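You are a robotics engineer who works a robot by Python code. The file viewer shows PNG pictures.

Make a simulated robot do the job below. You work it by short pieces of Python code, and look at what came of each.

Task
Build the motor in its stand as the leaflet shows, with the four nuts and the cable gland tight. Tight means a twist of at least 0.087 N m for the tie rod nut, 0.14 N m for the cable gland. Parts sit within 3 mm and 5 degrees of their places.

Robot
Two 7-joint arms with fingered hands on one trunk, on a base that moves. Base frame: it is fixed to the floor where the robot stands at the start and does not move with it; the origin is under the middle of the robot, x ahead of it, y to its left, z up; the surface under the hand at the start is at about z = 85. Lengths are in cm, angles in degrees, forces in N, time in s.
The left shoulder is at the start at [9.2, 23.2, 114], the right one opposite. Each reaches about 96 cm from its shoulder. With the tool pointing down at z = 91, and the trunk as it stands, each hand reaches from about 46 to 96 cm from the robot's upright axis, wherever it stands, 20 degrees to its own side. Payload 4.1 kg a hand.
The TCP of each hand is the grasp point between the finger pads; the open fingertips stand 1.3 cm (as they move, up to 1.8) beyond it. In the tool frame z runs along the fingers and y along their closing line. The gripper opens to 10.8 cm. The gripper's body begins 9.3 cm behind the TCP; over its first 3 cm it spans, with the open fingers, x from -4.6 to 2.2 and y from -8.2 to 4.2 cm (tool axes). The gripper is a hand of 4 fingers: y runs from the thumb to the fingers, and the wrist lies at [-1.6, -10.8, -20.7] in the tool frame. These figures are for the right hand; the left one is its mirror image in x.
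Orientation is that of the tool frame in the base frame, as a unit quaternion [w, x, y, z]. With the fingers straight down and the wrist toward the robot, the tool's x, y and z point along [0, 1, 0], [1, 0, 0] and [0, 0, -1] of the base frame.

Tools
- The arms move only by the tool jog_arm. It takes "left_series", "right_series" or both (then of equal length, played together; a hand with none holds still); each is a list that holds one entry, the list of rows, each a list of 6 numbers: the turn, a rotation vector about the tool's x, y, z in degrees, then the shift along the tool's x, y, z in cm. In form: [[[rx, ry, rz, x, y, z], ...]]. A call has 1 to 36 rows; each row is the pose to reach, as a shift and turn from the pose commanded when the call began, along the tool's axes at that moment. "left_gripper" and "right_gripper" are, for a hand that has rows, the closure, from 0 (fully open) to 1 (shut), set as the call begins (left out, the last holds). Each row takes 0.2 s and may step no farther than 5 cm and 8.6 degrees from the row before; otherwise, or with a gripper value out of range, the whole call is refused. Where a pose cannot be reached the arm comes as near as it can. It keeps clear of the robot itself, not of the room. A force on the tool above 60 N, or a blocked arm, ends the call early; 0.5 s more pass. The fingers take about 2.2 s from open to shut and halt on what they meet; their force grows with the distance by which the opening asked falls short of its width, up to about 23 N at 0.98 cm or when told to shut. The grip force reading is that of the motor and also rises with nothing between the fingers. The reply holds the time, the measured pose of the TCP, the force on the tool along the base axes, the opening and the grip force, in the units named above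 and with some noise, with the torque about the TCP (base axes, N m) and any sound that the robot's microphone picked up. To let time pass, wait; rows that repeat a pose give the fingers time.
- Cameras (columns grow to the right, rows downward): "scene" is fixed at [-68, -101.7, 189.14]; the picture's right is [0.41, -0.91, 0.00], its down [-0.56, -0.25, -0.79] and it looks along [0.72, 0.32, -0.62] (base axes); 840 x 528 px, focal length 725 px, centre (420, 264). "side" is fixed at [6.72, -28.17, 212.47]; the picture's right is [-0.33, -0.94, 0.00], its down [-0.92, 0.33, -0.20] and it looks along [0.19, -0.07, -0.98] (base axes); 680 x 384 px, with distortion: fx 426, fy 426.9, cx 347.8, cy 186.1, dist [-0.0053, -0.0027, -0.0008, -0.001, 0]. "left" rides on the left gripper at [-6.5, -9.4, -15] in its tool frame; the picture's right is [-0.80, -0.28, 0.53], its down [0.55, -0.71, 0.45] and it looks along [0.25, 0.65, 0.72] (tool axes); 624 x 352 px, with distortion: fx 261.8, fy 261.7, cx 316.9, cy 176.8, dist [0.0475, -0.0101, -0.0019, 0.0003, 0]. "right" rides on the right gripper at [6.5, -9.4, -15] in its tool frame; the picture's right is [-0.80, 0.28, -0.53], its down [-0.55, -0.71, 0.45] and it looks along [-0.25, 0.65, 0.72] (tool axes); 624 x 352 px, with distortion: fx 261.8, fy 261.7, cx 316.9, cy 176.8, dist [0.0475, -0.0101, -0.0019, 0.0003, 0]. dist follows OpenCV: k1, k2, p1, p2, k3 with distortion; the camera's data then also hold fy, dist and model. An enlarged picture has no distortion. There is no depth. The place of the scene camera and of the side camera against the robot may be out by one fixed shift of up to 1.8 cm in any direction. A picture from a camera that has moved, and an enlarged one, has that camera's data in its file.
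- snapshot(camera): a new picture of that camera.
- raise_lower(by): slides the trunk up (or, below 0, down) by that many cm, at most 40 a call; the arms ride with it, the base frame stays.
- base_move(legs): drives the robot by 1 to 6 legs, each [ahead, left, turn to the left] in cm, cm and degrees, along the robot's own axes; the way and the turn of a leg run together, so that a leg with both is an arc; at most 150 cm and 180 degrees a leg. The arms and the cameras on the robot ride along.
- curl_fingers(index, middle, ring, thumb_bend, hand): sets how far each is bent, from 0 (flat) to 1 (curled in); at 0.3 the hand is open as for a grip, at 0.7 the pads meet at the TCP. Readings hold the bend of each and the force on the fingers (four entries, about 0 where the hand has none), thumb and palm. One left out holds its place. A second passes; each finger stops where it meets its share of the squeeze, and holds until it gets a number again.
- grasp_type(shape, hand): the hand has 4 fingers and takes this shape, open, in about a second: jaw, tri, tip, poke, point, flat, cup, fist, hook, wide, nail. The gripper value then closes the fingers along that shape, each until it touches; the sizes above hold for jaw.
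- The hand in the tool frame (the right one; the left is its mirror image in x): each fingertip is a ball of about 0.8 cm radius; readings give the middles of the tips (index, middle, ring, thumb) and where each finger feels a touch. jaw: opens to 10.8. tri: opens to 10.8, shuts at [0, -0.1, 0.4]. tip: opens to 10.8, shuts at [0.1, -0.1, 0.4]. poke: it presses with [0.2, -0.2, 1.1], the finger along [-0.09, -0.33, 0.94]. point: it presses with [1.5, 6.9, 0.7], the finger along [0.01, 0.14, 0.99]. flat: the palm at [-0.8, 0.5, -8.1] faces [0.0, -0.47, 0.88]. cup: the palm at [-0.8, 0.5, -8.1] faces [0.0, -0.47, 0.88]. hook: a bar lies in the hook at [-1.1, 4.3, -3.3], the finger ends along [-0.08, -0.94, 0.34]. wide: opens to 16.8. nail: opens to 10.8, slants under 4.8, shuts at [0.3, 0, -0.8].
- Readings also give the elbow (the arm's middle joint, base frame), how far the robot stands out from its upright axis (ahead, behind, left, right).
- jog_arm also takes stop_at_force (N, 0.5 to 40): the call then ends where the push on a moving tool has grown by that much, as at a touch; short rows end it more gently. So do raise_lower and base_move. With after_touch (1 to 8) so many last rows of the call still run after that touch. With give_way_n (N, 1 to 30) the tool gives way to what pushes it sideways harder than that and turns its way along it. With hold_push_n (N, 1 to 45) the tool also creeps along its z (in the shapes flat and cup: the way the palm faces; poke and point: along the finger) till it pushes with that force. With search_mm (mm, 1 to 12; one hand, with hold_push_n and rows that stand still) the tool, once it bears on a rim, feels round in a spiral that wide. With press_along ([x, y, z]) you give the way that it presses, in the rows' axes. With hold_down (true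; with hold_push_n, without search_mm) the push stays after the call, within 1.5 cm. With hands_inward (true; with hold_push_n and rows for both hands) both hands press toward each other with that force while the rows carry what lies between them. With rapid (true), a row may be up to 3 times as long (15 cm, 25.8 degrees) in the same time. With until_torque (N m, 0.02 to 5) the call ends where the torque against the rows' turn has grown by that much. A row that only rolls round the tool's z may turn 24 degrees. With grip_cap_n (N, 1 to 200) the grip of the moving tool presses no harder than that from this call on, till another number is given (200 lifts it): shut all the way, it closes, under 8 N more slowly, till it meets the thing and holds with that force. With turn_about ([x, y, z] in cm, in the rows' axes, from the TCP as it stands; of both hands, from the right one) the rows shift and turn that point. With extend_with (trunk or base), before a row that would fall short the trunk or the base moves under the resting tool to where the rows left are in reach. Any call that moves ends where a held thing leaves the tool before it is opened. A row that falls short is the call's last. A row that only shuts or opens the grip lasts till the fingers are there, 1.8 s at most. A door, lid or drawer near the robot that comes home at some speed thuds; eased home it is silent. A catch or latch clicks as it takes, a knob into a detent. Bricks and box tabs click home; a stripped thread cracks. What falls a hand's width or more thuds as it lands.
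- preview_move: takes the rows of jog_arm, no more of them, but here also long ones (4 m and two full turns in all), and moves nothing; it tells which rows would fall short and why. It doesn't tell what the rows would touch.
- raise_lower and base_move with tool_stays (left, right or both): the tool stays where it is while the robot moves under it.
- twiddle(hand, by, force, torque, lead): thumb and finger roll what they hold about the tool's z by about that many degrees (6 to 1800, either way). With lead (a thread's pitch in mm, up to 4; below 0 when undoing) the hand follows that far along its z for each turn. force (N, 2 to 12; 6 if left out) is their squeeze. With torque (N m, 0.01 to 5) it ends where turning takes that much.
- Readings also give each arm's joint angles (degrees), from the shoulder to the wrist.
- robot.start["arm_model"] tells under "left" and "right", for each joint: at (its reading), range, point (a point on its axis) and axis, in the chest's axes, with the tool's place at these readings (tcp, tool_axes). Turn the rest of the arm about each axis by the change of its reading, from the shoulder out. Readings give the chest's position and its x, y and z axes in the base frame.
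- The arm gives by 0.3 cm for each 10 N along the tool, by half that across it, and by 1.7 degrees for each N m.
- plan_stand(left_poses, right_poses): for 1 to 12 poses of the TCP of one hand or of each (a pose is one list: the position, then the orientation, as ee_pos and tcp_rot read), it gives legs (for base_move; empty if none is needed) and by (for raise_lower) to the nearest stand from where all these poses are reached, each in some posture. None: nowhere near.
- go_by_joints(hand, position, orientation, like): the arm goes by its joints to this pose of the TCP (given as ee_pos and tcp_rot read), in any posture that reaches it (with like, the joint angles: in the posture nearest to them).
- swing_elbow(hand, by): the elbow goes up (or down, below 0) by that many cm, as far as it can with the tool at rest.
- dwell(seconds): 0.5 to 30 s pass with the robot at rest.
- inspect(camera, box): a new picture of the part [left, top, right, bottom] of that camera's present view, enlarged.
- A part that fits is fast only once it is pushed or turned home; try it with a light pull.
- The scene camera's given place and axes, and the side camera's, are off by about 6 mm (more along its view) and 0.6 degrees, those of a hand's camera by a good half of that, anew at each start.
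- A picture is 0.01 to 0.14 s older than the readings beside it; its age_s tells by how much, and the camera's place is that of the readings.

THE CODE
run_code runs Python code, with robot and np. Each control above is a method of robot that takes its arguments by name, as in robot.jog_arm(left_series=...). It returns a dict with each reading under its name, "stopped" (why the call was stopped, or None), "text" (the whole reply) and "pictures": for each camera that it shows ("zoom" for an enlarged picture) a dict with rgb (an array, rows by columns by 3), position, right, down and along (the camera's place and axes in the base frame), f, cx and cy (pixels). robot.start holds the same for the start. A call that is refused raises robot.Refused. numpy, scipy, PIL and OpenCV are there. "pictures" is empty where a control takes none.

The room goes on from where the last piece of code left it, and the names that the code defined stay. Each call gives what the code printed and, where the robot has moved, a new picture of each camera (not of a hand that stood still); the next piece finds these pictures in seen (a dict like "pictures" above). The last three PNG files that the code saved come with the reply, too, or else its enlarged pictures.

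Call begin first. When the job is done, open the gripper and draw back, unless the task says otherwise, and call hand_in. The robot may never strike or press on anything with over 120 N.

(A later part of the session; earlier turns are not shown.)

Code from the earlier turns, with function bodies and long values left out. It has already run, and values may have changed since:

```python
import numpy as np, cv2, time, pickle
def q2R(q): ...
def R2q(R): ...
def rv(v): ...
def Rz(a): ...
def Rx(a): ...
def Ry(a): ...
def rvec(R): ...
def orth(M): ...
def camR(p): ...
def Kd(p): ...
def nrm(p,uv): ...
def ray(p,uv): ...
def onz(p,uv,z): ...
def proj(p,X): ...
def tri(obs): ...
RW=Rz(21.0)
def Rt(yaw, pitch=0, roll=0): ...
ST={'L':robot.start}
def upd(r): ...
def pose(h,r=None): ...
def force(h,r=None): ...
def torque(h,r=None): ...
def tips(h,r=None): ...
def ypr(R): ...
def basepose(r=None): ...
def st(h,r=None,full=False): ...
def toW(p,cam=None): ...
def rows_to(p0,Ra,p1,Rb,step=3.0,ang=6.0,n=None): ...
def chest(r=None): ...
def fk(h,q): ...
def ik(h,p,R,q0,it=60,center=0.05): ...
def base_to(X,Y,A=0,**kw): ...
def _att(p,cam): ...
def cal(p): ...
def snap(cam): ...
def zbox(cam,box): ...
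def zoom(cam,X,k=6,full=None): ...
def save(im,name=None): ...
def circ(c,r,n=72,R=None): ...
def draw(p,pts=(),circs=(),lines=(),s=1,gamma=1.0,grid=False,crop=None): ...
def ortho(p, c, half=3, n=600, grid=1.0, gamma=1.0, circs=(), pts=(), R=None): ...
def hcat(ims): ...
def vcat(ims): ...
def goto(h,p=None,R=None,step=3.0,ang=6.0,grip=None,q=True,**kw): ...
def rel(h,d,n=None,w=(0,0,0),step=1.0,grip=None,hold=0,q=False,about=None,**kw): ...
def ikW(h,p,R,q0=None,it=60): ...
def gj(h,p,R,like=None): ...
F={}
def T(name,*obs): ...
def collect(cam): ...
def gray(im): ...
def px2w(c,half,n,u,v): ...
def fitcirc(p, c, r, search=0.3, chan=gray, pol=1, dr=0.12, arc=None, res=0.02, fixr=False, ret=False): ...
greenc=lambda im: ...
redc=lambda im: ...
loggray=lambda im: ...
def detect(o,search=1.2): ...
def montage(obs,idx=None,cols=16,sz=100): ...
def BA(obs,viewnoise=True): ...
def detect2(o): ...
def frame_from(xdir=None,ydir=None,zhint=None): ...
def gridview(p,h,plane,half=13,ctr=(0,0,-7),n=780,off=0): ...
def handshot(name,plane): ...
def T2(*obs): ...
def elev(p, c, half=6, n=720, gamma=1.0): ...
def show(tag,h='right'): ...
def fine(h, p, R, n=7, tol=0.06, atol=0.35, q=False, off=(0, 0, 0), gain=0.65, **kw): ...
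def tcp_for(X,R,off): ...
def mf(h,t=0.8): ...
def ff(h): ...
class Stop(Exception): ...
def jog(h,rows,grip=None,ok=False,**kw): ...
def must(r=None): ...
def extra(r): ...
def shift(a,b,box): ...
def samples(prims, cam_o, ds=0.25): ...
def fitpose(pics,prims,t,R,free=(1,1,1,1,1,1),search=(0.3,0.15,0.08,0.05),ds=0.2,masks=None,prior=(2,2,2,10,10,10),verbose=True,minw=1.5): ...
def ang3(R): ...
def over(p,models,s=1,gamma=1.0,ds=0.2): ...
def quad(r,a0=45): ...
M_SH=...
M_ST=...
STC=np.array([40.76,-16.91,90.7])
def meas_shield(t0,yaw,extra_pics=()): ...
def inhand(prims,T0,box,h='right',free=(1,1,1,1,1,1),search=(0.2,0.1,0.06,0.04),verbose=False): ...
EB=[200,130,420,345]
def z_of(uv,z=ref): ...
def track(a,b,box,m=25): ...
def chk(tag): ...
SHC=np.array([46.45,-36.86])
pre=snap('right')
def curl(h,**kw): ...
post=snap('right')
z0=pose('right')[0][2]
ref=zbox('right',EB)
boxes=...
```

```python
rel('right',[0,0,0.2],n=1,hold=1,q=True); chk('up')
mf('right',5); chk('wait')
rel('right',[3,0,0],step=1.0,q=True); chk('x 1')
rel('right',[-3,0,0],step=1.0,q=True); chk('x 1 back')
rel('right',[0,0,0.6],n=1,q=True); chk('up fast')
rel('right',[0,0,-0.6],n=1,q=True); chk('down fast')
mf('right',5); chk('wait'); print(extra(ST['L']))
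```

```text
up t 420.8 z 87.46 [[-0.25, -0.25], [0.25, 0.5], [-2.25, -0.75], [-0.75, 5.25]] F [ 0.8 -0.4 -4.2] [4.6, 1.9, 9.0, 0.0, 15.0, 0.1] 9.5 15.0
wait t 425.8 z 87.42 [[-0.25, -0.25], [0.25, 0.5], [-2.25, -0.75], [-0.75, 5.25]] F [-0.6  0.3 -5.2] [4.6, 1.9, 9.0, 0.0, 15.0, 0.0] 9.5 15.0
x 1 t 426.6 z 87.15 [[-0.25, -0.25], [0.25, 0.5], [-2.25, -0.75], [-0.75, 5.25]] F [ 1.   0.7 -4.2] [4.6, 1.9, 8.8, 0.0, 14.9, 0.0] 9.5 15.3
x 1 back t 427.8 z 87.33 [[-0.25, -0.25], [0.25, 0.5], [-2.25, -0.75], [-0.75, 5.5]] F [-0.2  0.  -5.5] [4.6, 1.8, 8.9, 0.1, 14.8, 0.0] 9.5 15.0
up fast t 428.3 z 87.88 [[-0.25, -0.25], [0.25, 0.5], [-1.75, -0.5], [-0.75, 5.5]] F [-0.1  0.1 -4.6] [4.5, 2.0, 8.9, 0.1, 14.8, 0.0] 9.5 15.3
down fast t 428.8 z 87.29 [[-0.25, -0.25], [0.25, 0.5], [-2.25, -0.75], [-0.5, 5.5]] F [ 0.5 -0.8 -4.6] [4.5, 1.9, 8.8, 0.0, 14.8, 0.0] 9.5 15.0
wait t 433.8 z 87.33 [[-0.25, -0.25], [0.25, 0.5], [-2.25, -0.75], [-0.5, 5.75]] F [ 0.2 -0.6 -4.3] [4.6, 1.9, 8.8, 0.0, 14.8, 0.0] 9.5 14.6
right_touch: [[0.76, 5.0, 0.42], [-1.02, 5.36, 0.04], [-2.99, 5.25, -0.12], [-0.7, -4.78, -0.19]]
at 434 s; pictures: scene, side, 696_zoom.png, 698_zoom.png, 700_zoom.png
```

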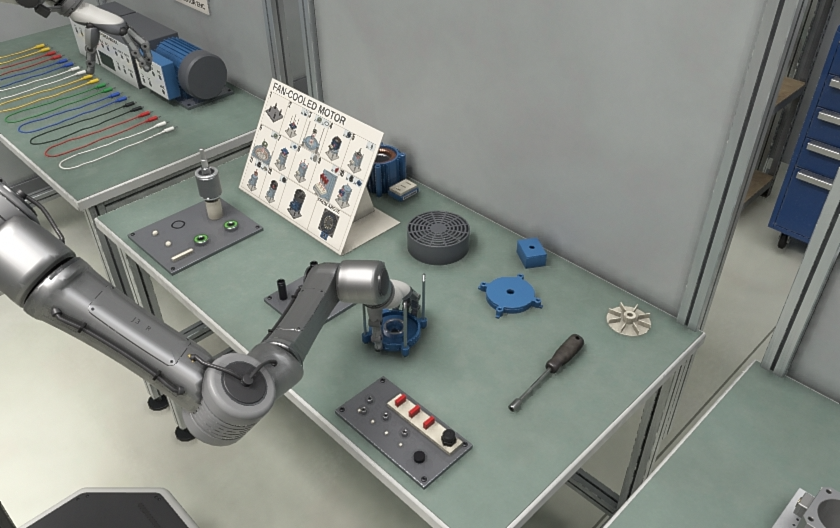

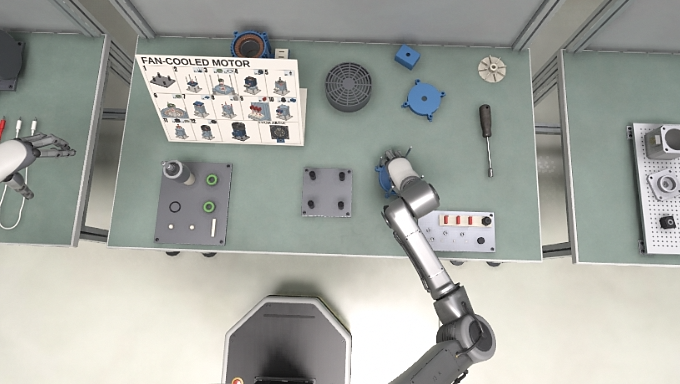

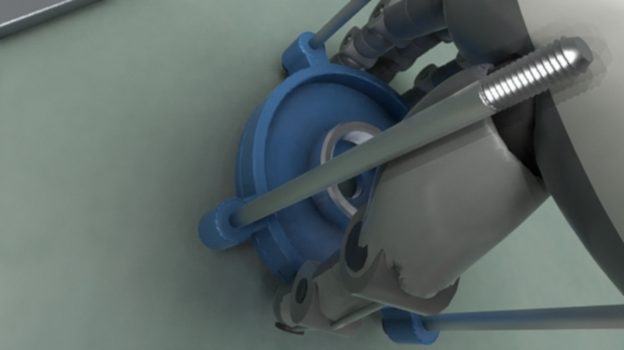

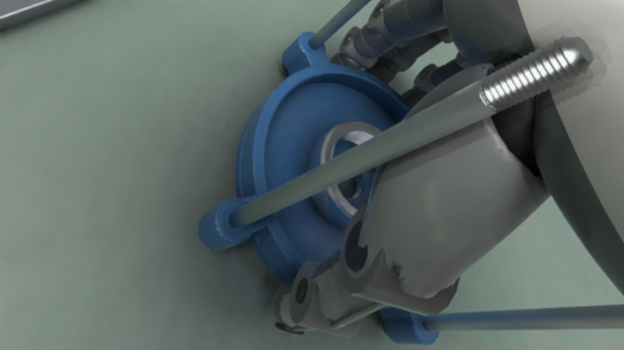

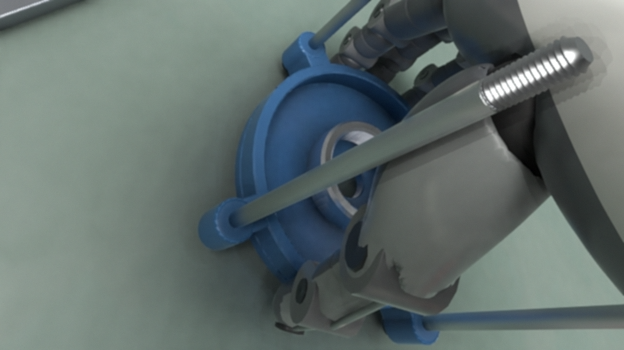

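```python
rel('right',[0,0,6.5],step=0.6,q=True); chk('up')
P0,Rr=pose('right'); ts=P0+Rr@np.array([-1.3,0.15,-0.8]); 
pr=zbox('right',[170,5,500,352]); ps=zoom('scene',ts+[0,0,4],5)
ts,Rs=fitpose([pr,ps],M_SH,ts,Rz(20.2),search=(0.5,0.3,0.15,0.08,0.05))
Tin=(Rr.T@(ts-P0),Rr.T@Rs); print(Tin[0])
Rg=Rz(-0.35)@Tin[1].T; print(ypr(Rg))
goto('right',tcp_for([40.76,-16.89,94.2],Rg,Tin[0]),Rg,step=1.0,ang=2); chk('over')
fine('right',[40.76,-16.89,94.2],Rg,off=Tin[0],tol=0.1)
def look_sh():
    global ts,Rs,tt,RT
    P0,Rr=pose('right'); pr=zbox('right',[150,10,480,352]); ps=zoom('scene',STC+[0,0,4],5)
    ts,Rs=fitpose([pr,ps],M_SH,P0+Rr@Tin[0],Rr@Tin[1])
    ts1,Rs1=fitpose([pr],M_SH,ts,Rs)
    tt,RT=fitpose([pr],M_ST,[40.76,-16.88,90.75],Rz(-0.3),free=(1,1,0,0,0,1))
    save(hcat([over(pr,[(M_SH,ts,Rs),(M_ST,tt,RT)],s=1.5),over(ps,[(M_SH,ts,Rs),(M_ST,np.array([40.76,-16.88,90.75]),Rz(-0.3))])]))
look_sh()
```

```text
up t 436.3 z 93.78 [[-0.25, -0.25], [0.75, 0.5], [-2.0, -0.75], [-0.5, 6.0]] F [-0.   0.9 -4.3] [4.6, 1.9, 8.9, 0.1, 14.8, 0.1] 9.5 14.8
fit t [ 45.53 -37.44  94.27] yaw/tilt [21.07  0.11 -0.73] inliers 625/1618
[-1.227  0.239 -0.482]
[-1.237 -0.151 -1.049]
over t 441.7 z 93.72 [[-3.0, -2.75], [0.25, 1.25], [-1.75, -0.5], [-1.75, 7.0]] F [-0.1  0.6 -4.9] [4.6, 1.9, 9.1, 0.1, 14.7, 0.0] 9.5 15.5
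fine 1 err [-0.05 -0.01 -0.04] R p [ 40.5  -15.68  93.65] ypr [-1.3 -0.1 -1.2] F [-0.   0.4 -4.3] T [ 0.05  0.03 -0.01] w 9.5 g 14.8 stop: None
fit t [ 40.67 -16.99  94.19] yaw/tilt [-0.49 -0.09  0.12] inliers 721/1610
fit t [ 40.63 -16.98  94.2 ] yaw/tilt [-0.44  0.44 -0.09] inliers 321/809
fit t [ 40.85 -16.89  90.75] yaw/tilt [-0.33  0.    0.  ] inliers 64/254
at 443 s; pictures: scene, right, side, v0037_x.png
```

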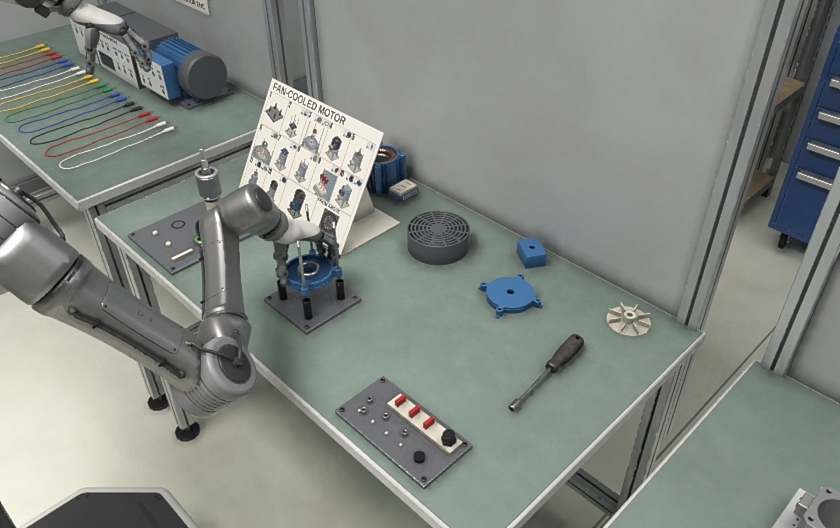

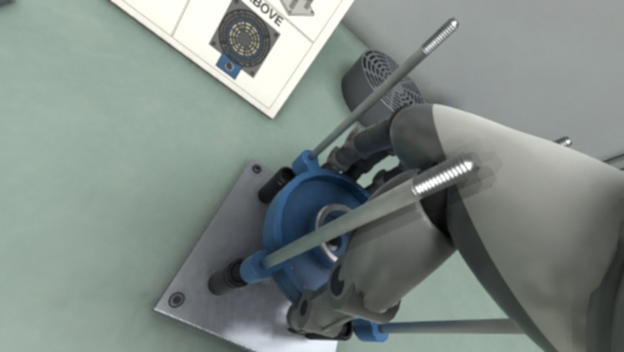

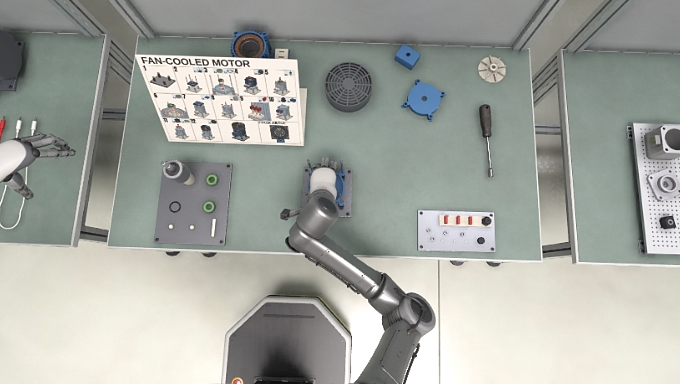

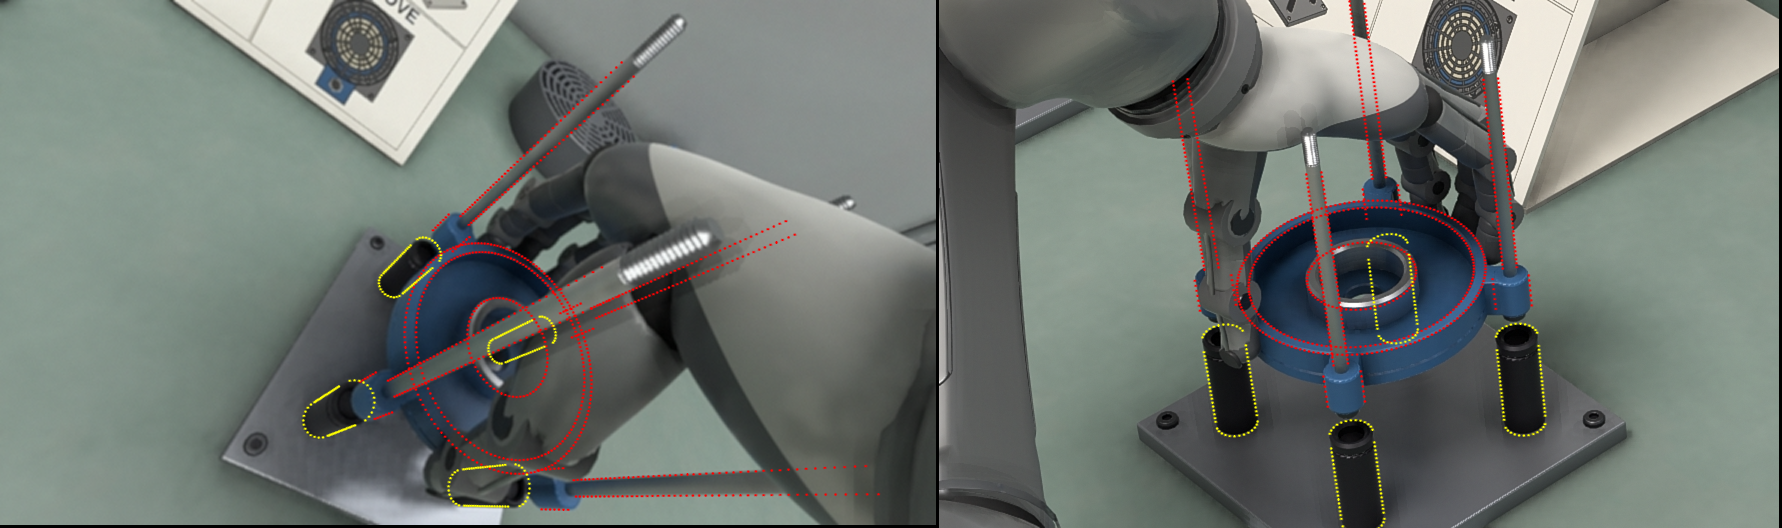

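```python
rel('right',[0.13,0.1,-0.8],n=3,hold=1); look_sh()
d=np.array([40.79,-16.88])-ts[:2]; print(d)
rel('right',[d[0]*.7,d[1]*.7,-1.3],step=0.1,stop_at_force=5); print(mf('right')); st('right'); look_sh()
```

```text
R p [ 40.61 -15.61  92.85] ypr [-1.3 -0.2 -1.3] F [ 0.1  0.3 -4.6] T [ 0.08 -0.    0.01] w 9.5 g 15.0 stop: None
    right_touch: [[0.79, 4.92, 0.33], [-1.02, 5.41, 0.11], [-3.01, 5.25, -0.06], [-0.76, -4.83, -0.09]]
fit t [ 40.92 -16.82  93.4 ] yaw/tilt [-0.36 -0.12  0.16] inliers 615/1616
fit t [ 40.78 -16.73  93.52] yaw/tilt [-0.26  0.42  0.02] inliers 336/809
fit t [ 40.83 -16.74  90.75] yaw/tilt [-0.25  0.    0.  ] inliers 85/254
[-0.128 -0.061]
R p [ 40.62 -15.41  92.01] ypr [-1.  -0.1 -1.3] F [-1.5  0.5 -2.9] T [ 0.04  0.   -0.06] w 9.49 g 15.1 stop: stopped in row 14 (right hand): the force on the tool changed by as much as was asked; the commanded pose now lies on the row's line, as far along as the tool got
    right_touch: [[0.84, 5.05, 0.37], [-0.95, 5.43, 0.09], [-2.93, 5.18, -0.15], [-0.78, -4.79, -0.13]] | stopped in row 14 (right hand): the force on the tool changed by as much as was asked; the commanded pose now lies on the row's line, as far along as the tool got
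[ 0.08   0.266 -3.01 ]
R p [ 40.59 -15.44  92.02] ypr [-1.3 -0.1 -1.2] F [ 0.3  1.4 -3.4] T [ 0.06 -0.01  0.02] w 9.49 g 15.6 stop: None
fit t [ 40.79 -16.82  92.5 ] yaw/tilt [-0.45 -0.06  0.06] inliers 665/1618
fit t [ 40.73 -16.78  92.7 ] yaw/tilt [-0.4   0.68 -0.32] inliers 317/809
fit t [ 40.91 -16.9   90.75] yaw/tilt [-0.34  0.    0.  ] inliers 84/254
at 448 s; pictures: scene, right, side, v0038_x.png, v0039_x.png
```

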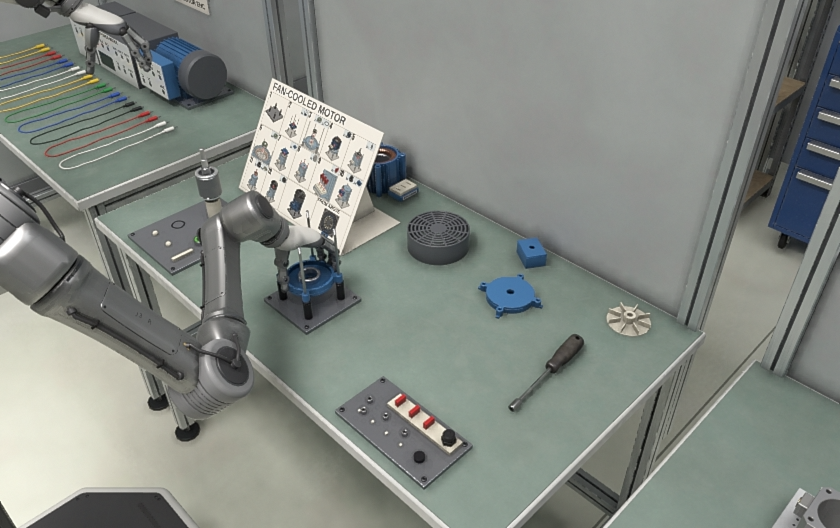

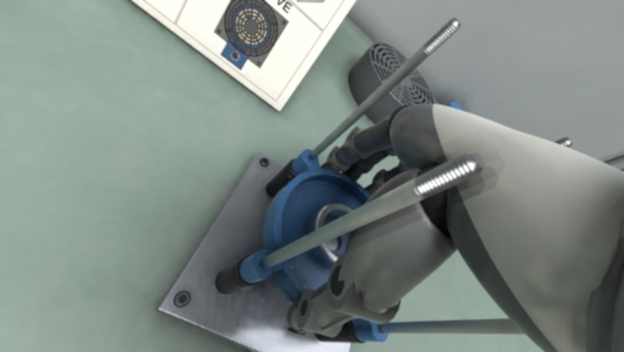

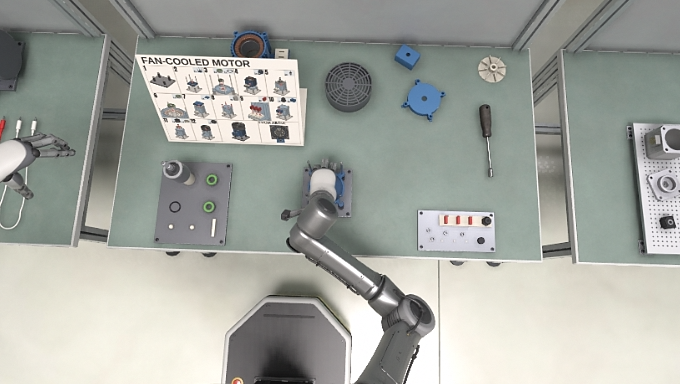

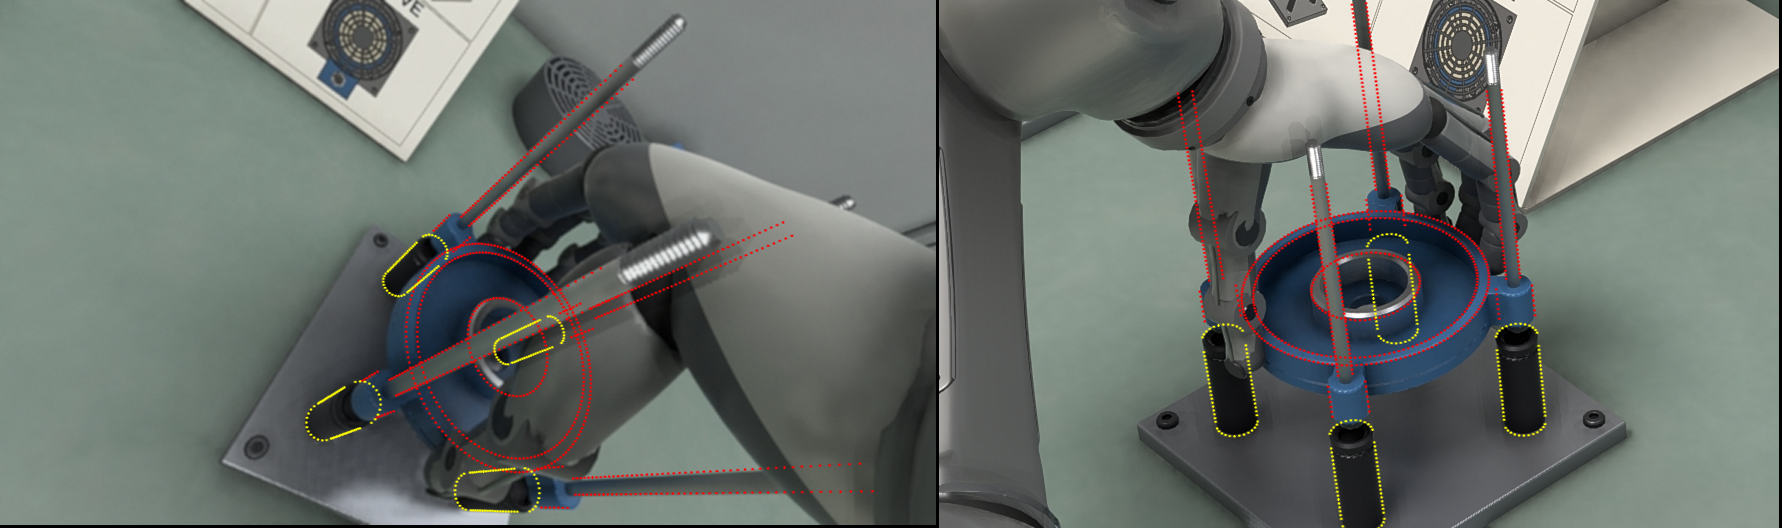

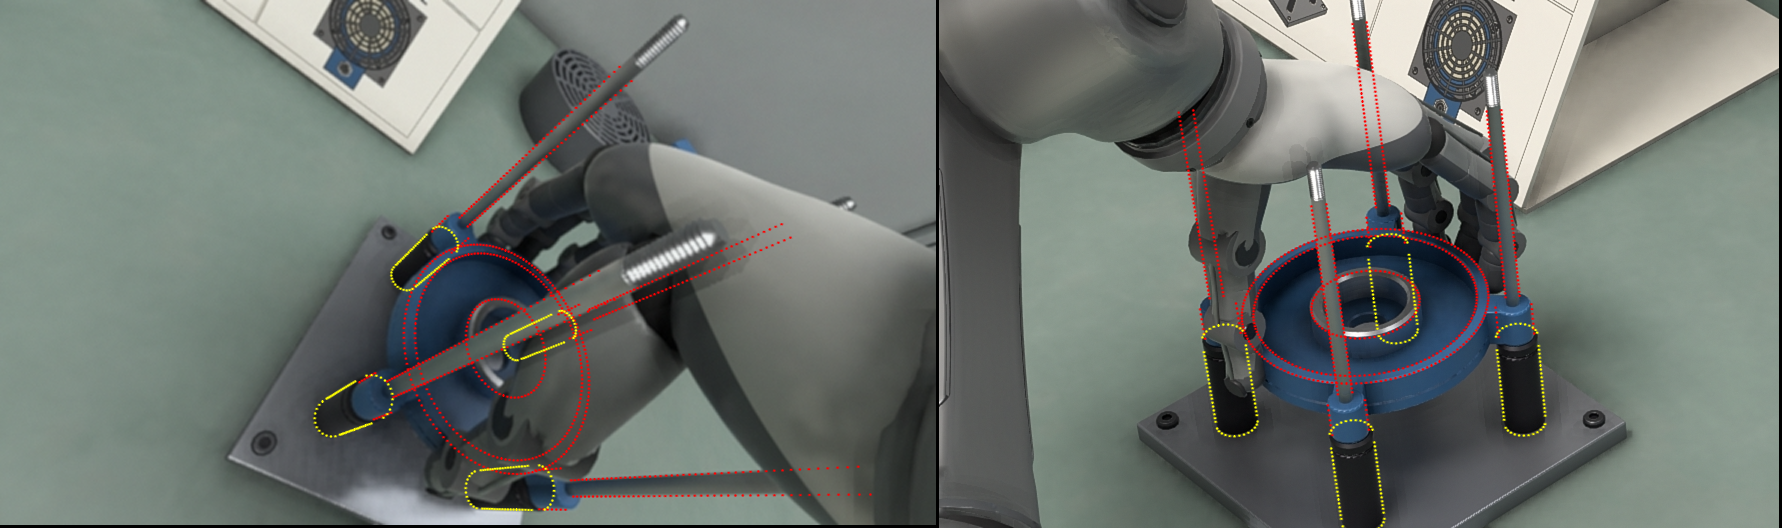

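```python
for i in range(3):
    r=rel('right',[0,0,-0.12],n=1,hold=2,q=True); print(round(pose('right')[0][2],2),RW@np.array(r['right_mean force']))
rel('right',[0,0,0.15],n=1,hold=1)
curl('right',index=0.24,middle=0.24,ring=0.24,thumb_bend=0.24)
must(rel('right',[0,0,4],step=0.5,stop_at_force=3)); must(rel('right',[0,0,12],step=1,stop_at_force=3))
goto('right',[38,-36,112],Rt(25))
zs=zoom('scene',STC+[0,0,5],4.5); zd=zoom('side',STC+[0,0,5],6); zr=zoom('right',STC+[0,0,5],2.2)
ts,Rs=fitpose([zs,zd],M_SH,[40.76,-16.88,92.45],Rz(-0.3))
save(hcat([over(zs,[(M_SH,ts,Rs)]),over(zd,[(M_SH,ts,Rs)],s=1.3)])); save(draw(zr,s=1.5))
```

```text
92.0 [-0.279  0.    -1.41 ]
91.98 [0.657 0.606 1.2  ]
91.96 [ 1.339 -1.339  3.7  ]
R p [ 40.6  -15.44  91.97] ypr [-1.3  0.  -1.4] F [ 1.4 -0.   3.1] T [ 0.02 -0.03  0.05] w 9.49 g 14.9 stop: None
    right_touch: [[0.82, 5.01, 0.48], [-0.98, 5.59, 0.13], [-2.97, 5.11, -0.03], [-0.69, -4.84, -0.07]]
R p [ 40.54 -15.46  91.76] ypr [-1.3 -0.  -1.2] F [ 0.9 -0.1  0.5] T [0.03 0.02 0.01] w 12.19 g 0.1 stop: None
  tips [[1.01, 6.88, -0.05], [-1.03, 7.45, 0.14], [-2.94, 7.08, -0.35], [-0.81, -6.54, 0.02]] ff [0.1, 0.0, 0.0, 0.0, 0.0, 0.0] w 12.19 g 0.1
   bend [0.26, 0.24, 0.24, 0.18] 
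R p [ 40.69 -15.5   95.8 ] ypr [-1.3 -0.  -1.2] F [ 0.2 -0.8 -0.5] T [ 0.03  0.03 -0.02] w 12.39 g 0.1 stop: None
R p [ 40.49 -15.35 107.59] ypr [-1.2  0.2 -1.4] F [ 0.1 -0.2 -0.1] T [-0.02 -0.03  0.03] w 12.39 g 0.0 stop: None
fit t [ 40.74 -16.92  92.57] yaw/tilt [-0.45 -0.19 -0.11] inliers 895/1618
at 461 s; pictures: scene, right, side, v0040_x.png, v0041_x.png
```

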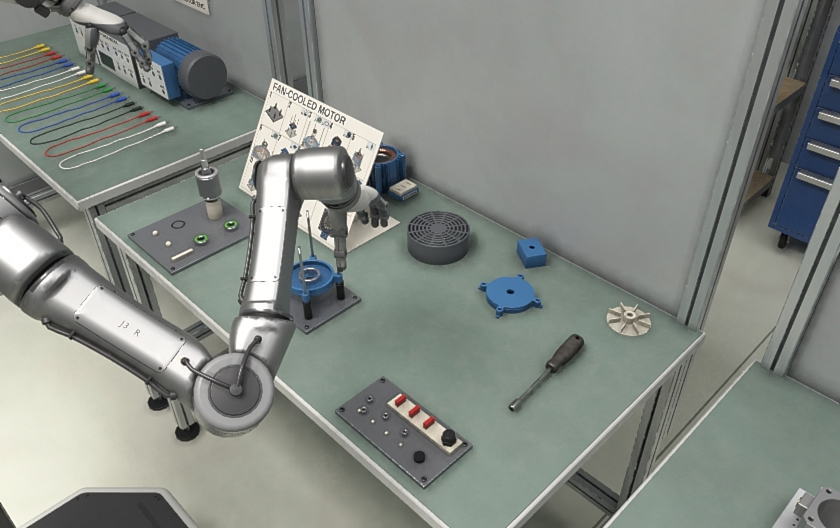

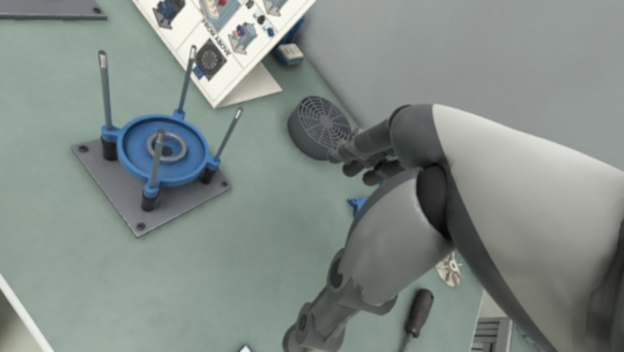

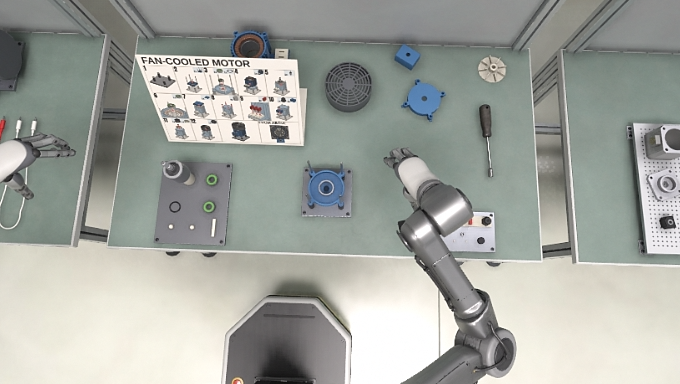

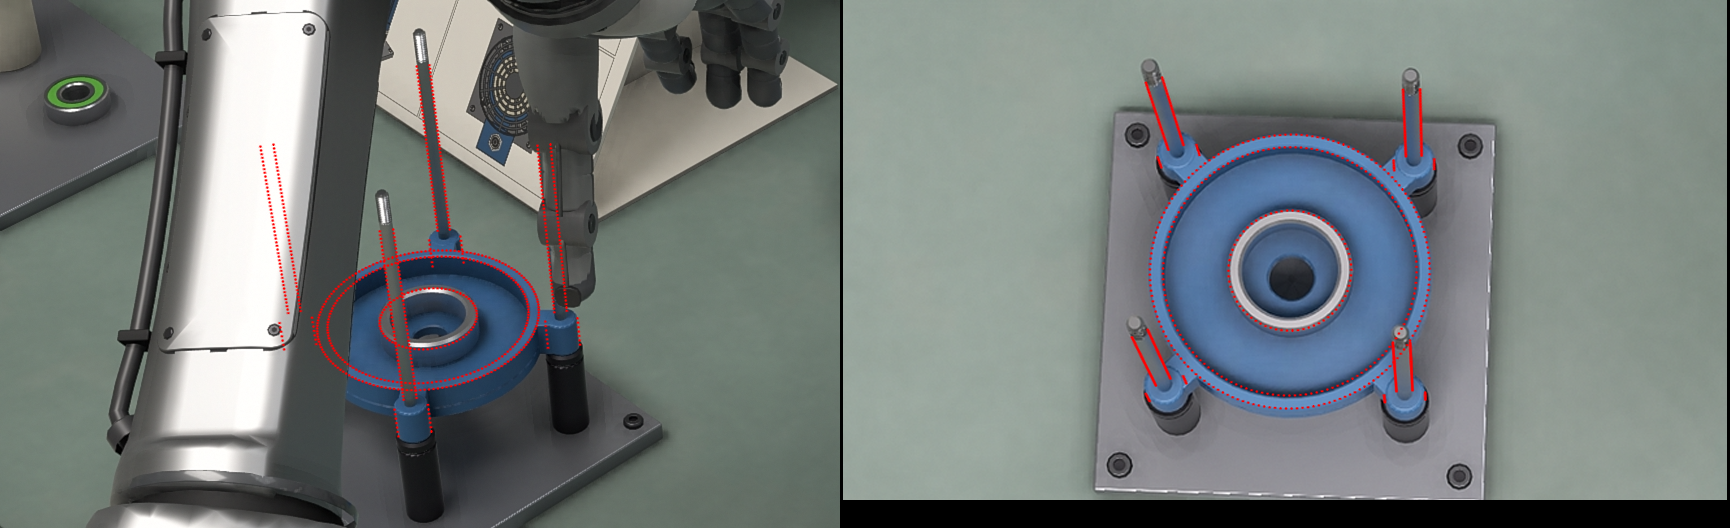

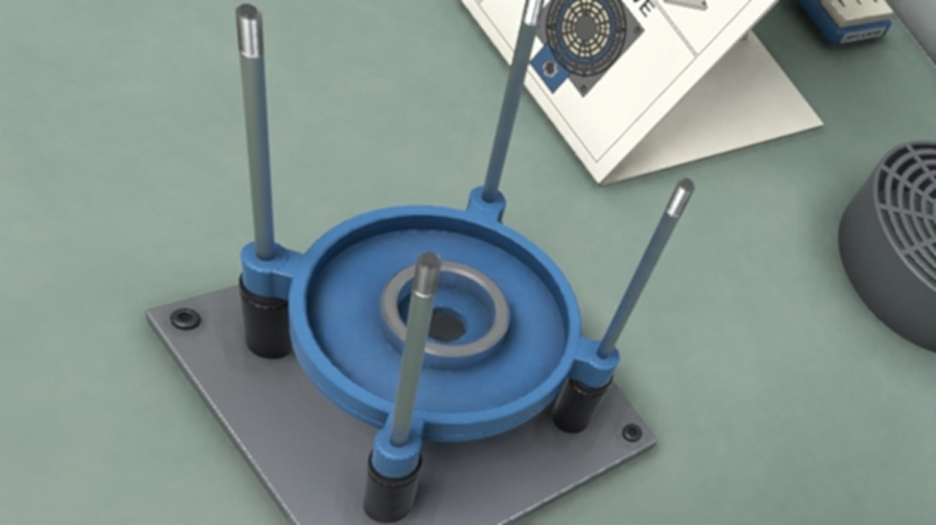

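```python
SEAT=np.array([40.75,-16.90,92.55])
goto('right',[38,-42,110],Rt(25))
r=upd(robot.grasp_type(shape='nail',hand='left'))
goto('left',[36,36,112],Rt(-70)); goto('left',[32,31,100],Rt(-100),grip=0.6); st('left',full=True)
fl=snap('left'); WA=np.array([34.9,28.6,85.9])
zl=zoom('left',WA,6,full=fl); zs=zoom('scene',WA,6); zd=zoom('side',WA,6)
save(hcat([ortho(zl,WA,2.4,520,grid=.5,gamma=.7),ortho(zs,WA,2.4,520,grid=.5,gamma=.7),ortho(zd,WA,2.4,520,grid=.5,gamma=.7)]))
save(hcat([draw(zl,s=1.5,gamma=.7),draw(zoom('left',F['b2'],6,full=fl),s=1.5)]))
```

```text
L p [ 32.17  30.78 100.12] ypr [-99.9  -0.    0. ] F [ 0.7  0.2 -0.3] T [ 0.   -0.01  0.04] w 4.62 g 0.1 stop: None
   tips [[-0.03, 2.9, -0.76], [0.96, -0.39, -5.09], [2.64, -0.72, -6.0], [0.19, -3.07, -0.85]] ff [0.0, 0.0, 0.0, 0.1, 0.0, 0.1] bend [0.6, 0.93, 0.95, 0.31] q [52.7, 76.7, -64.1, 109.9, 117.8, -58.8, -68.5] elb [  7.   57.3 132.4]
at 467 s; pictures: scene, right, left, side, v0042_x.png, v0043_x.png
```

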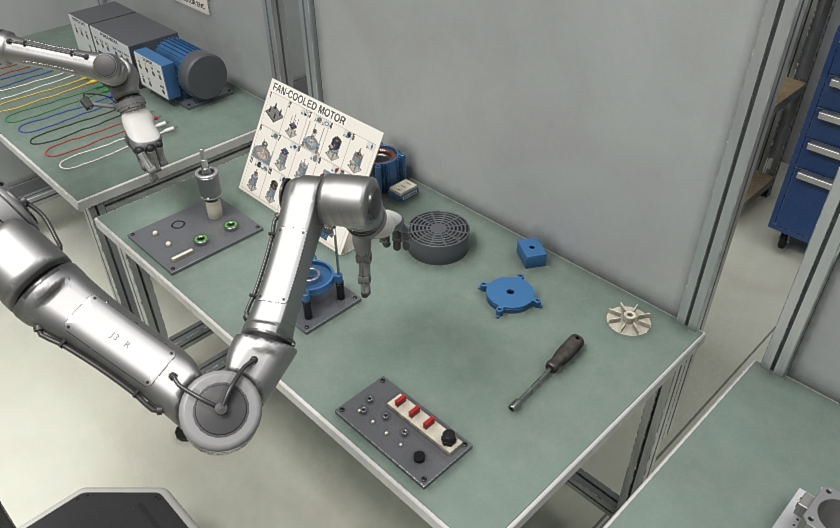

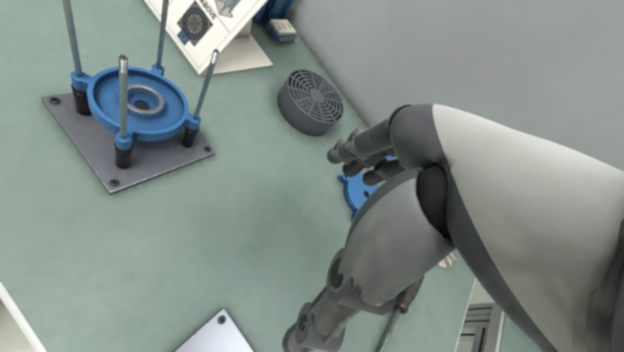

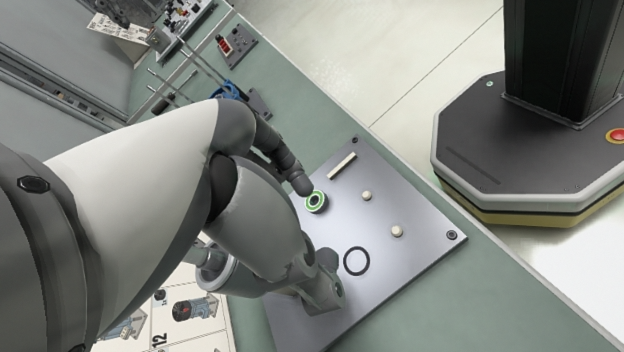

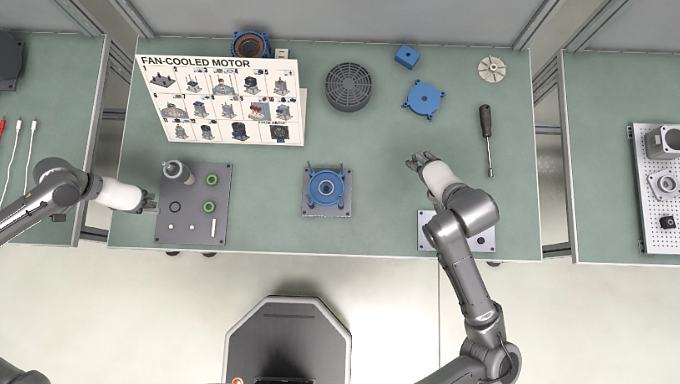

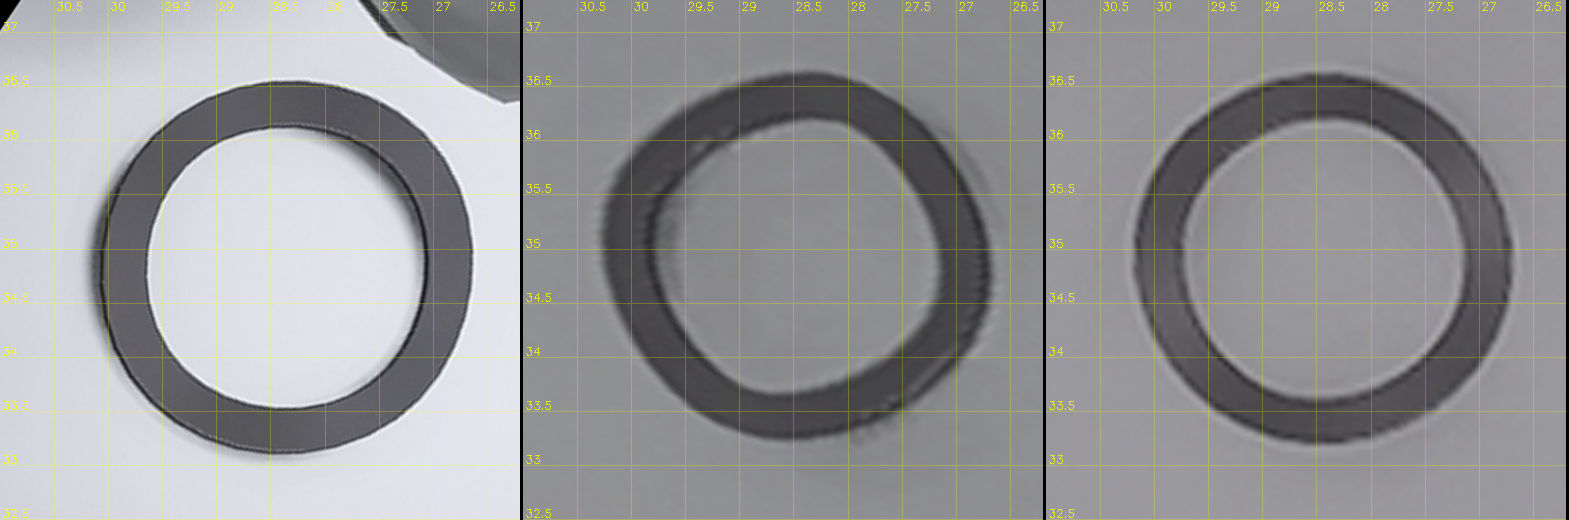

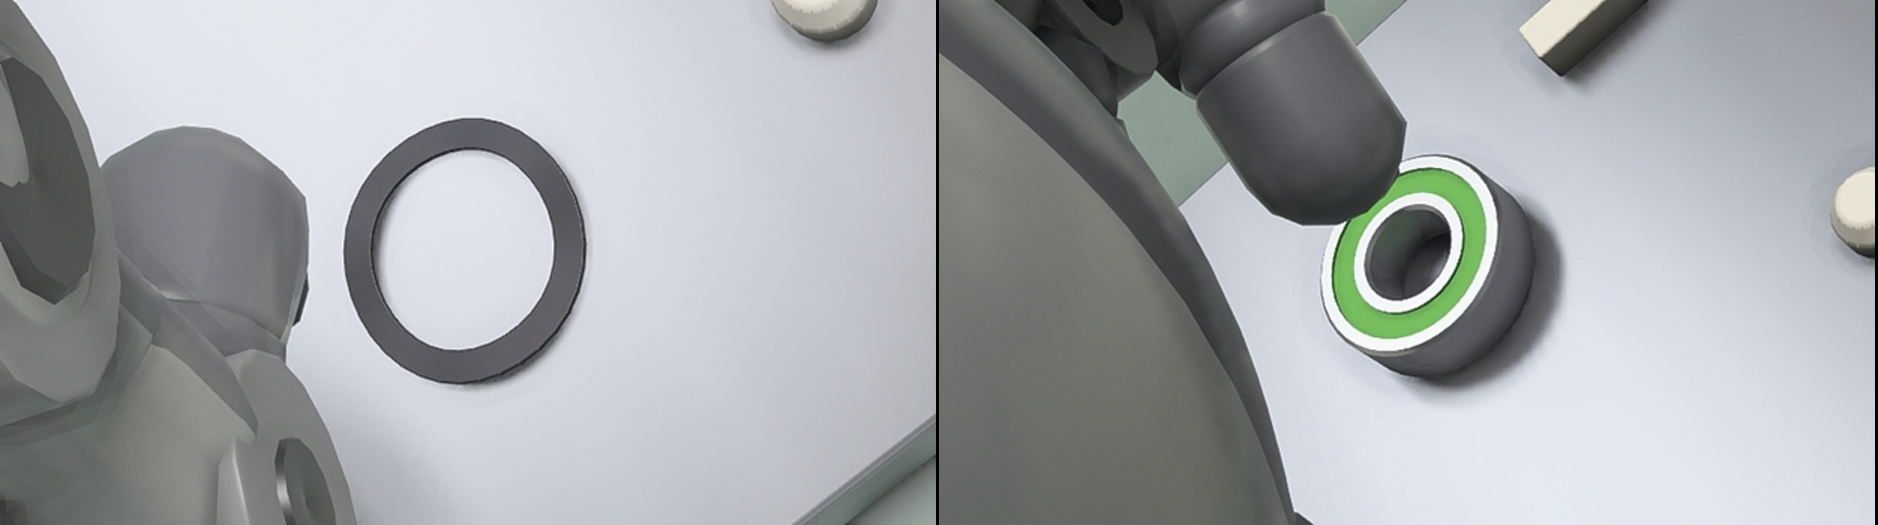

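```python
WA=np.array([34.87,28.42,85.9]); Rg=Rt(-105); offw=[0.0,-0.08,0]
goto('left',tcp_for([WA[0],WA[1],89],Rg,offw),Rg,step=1.5)
fine('left',[WA[0],WA[1],86.5],Rg,off=offw,tol=0.08)
def wash_in_hand(z=85.92,show=True):
    p=zoom('left',WA,4); c,r_,e,im=fitcirc(p,[WA[0],WA[1],z],1.71,0.4,loggray,1,dr=0.1,ret=True); P0,R=p['hand']; print('washer',c,r_,e,'in tool',R.T@(c-P0))
    if show: save(hcat([draw(p,s=1.5,pts=tips('left')),im]))
    return c
c=wash_in_hand(); ff('left')
```

```text
fine 4 err [-0.    0.03  0.03] L p [34.85 28.37 86.53] ypr [-105.1    0.1    0.1] F [-0.4  0.  -0.7] T [ 0.02  0.02 -0.02] w 4.36 g 0.0 stop: None
washer [34.9   28.353 85.92 ] 1.786848509859828 0.015249772102602671 in tool [0.055 0.004 0.61 ]
  tips [[-0.13, 2.9, -0.84], [0.96, -0.39, -5.09], [2.74, -0.78, -6.03], [0.11, -2.98, -0.86]] ff [0.1, 0.0, 0.0, 0.0, 0.0, 0.1] w 4.36 g 0.0
at 472 s; pictures: scene, left, side, v0044_x.png
```

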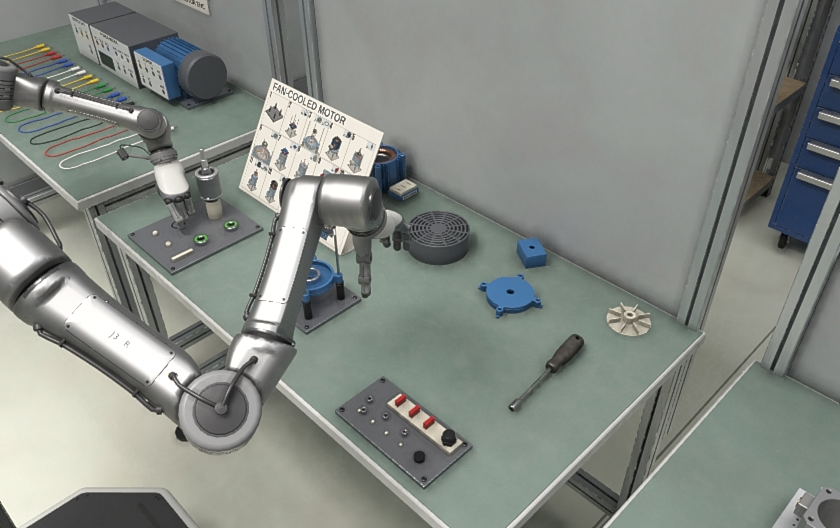

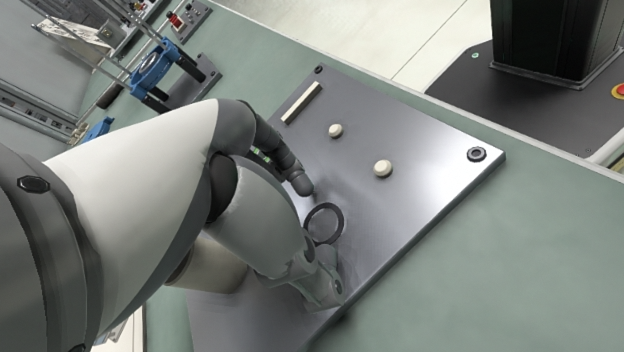

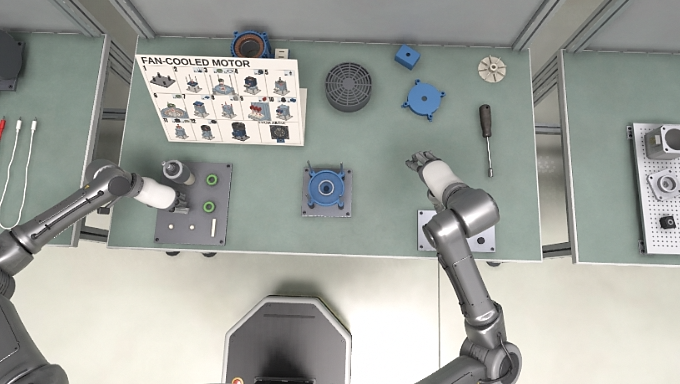

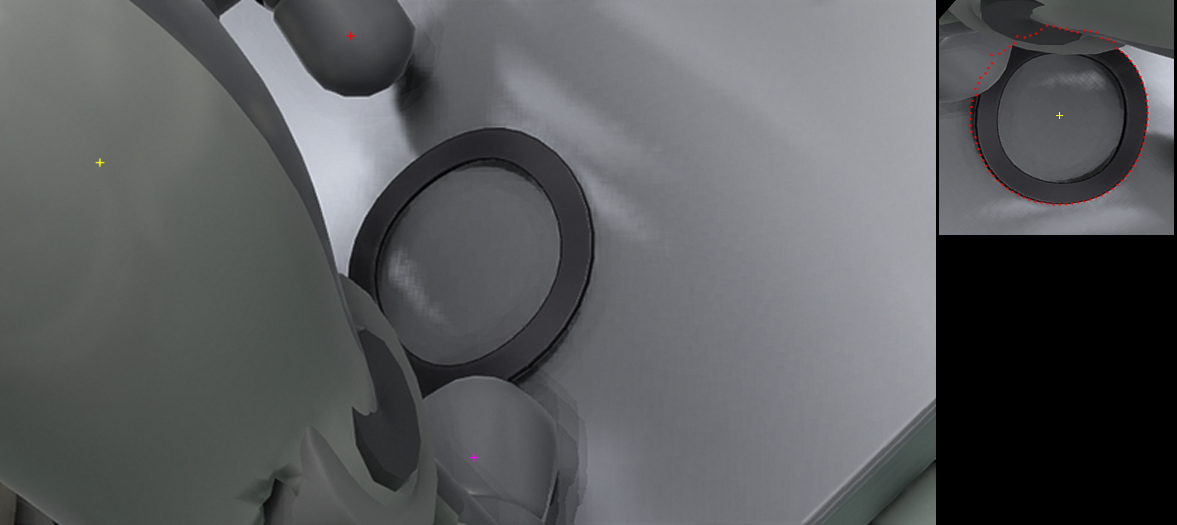

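```python
r=jog('left',[[0]*6]*10,hold_push_n=3); st('left'); ff('left'); print(extra(r))
c=wash_in_hand(show=False)
r=jog('left',[[0]*6]*10,1.0,grip_cap_n=5,hold_push_n=3); st('left'); ff('left'); print(extra(r))
p=zoom('left',WA,3); save(hcat([draw(p,s=1.5,pts=tips('left')),draw(zoom('scene',WA,6))]))
```

```text
L p [34.83 28.32 86.19] ypr [-105.1    0.3    0.2] F [-1.2 -0.2  3.7] T [-0.06  0.03 -0.04] w 4.32 g 0.0 stop: None
  tips [[0.05, 2.92, -0.76], [0.96, -0.39, -5.09], [2.74, -0.78, -6.03], [0.11, -2.98, -0.86]] ff [3.4, 0.0, 0.0, 0.0, 0.1, 0.0] w 4.32 g 0.0
left_touch: [[-0.37, 2.7, 0.11], -, -, -]
washer [34.908 28.233 85.92 ] 1.775268010058581 0.014847317737383858 in tool [0.095 0.067 0.271]
L p [34.87 28.33 86.17] ypr [-105.    -0.     0.1] F [-0.3 -1.2  2.1] T [-0.05 -0.02  0.01] w 2.58 g 5.1 stop: None
  tips [[-0.21, 2.02, -0.83], [0.89, -0.23, -6.09], [2.68, -0.49, -6.92], [0.02, -2.09, -0.9]] ff [6.3, 0.0, 0.1, 0.0, 3.8, 0.1] w 2.58 g 5.1
left_touch: [[-0.22, 1.84, 0.04], -, -, [-0.07, -1.68, 0.03]]
at 477 s; pictures: scene, left, side, v0045_x.png
```

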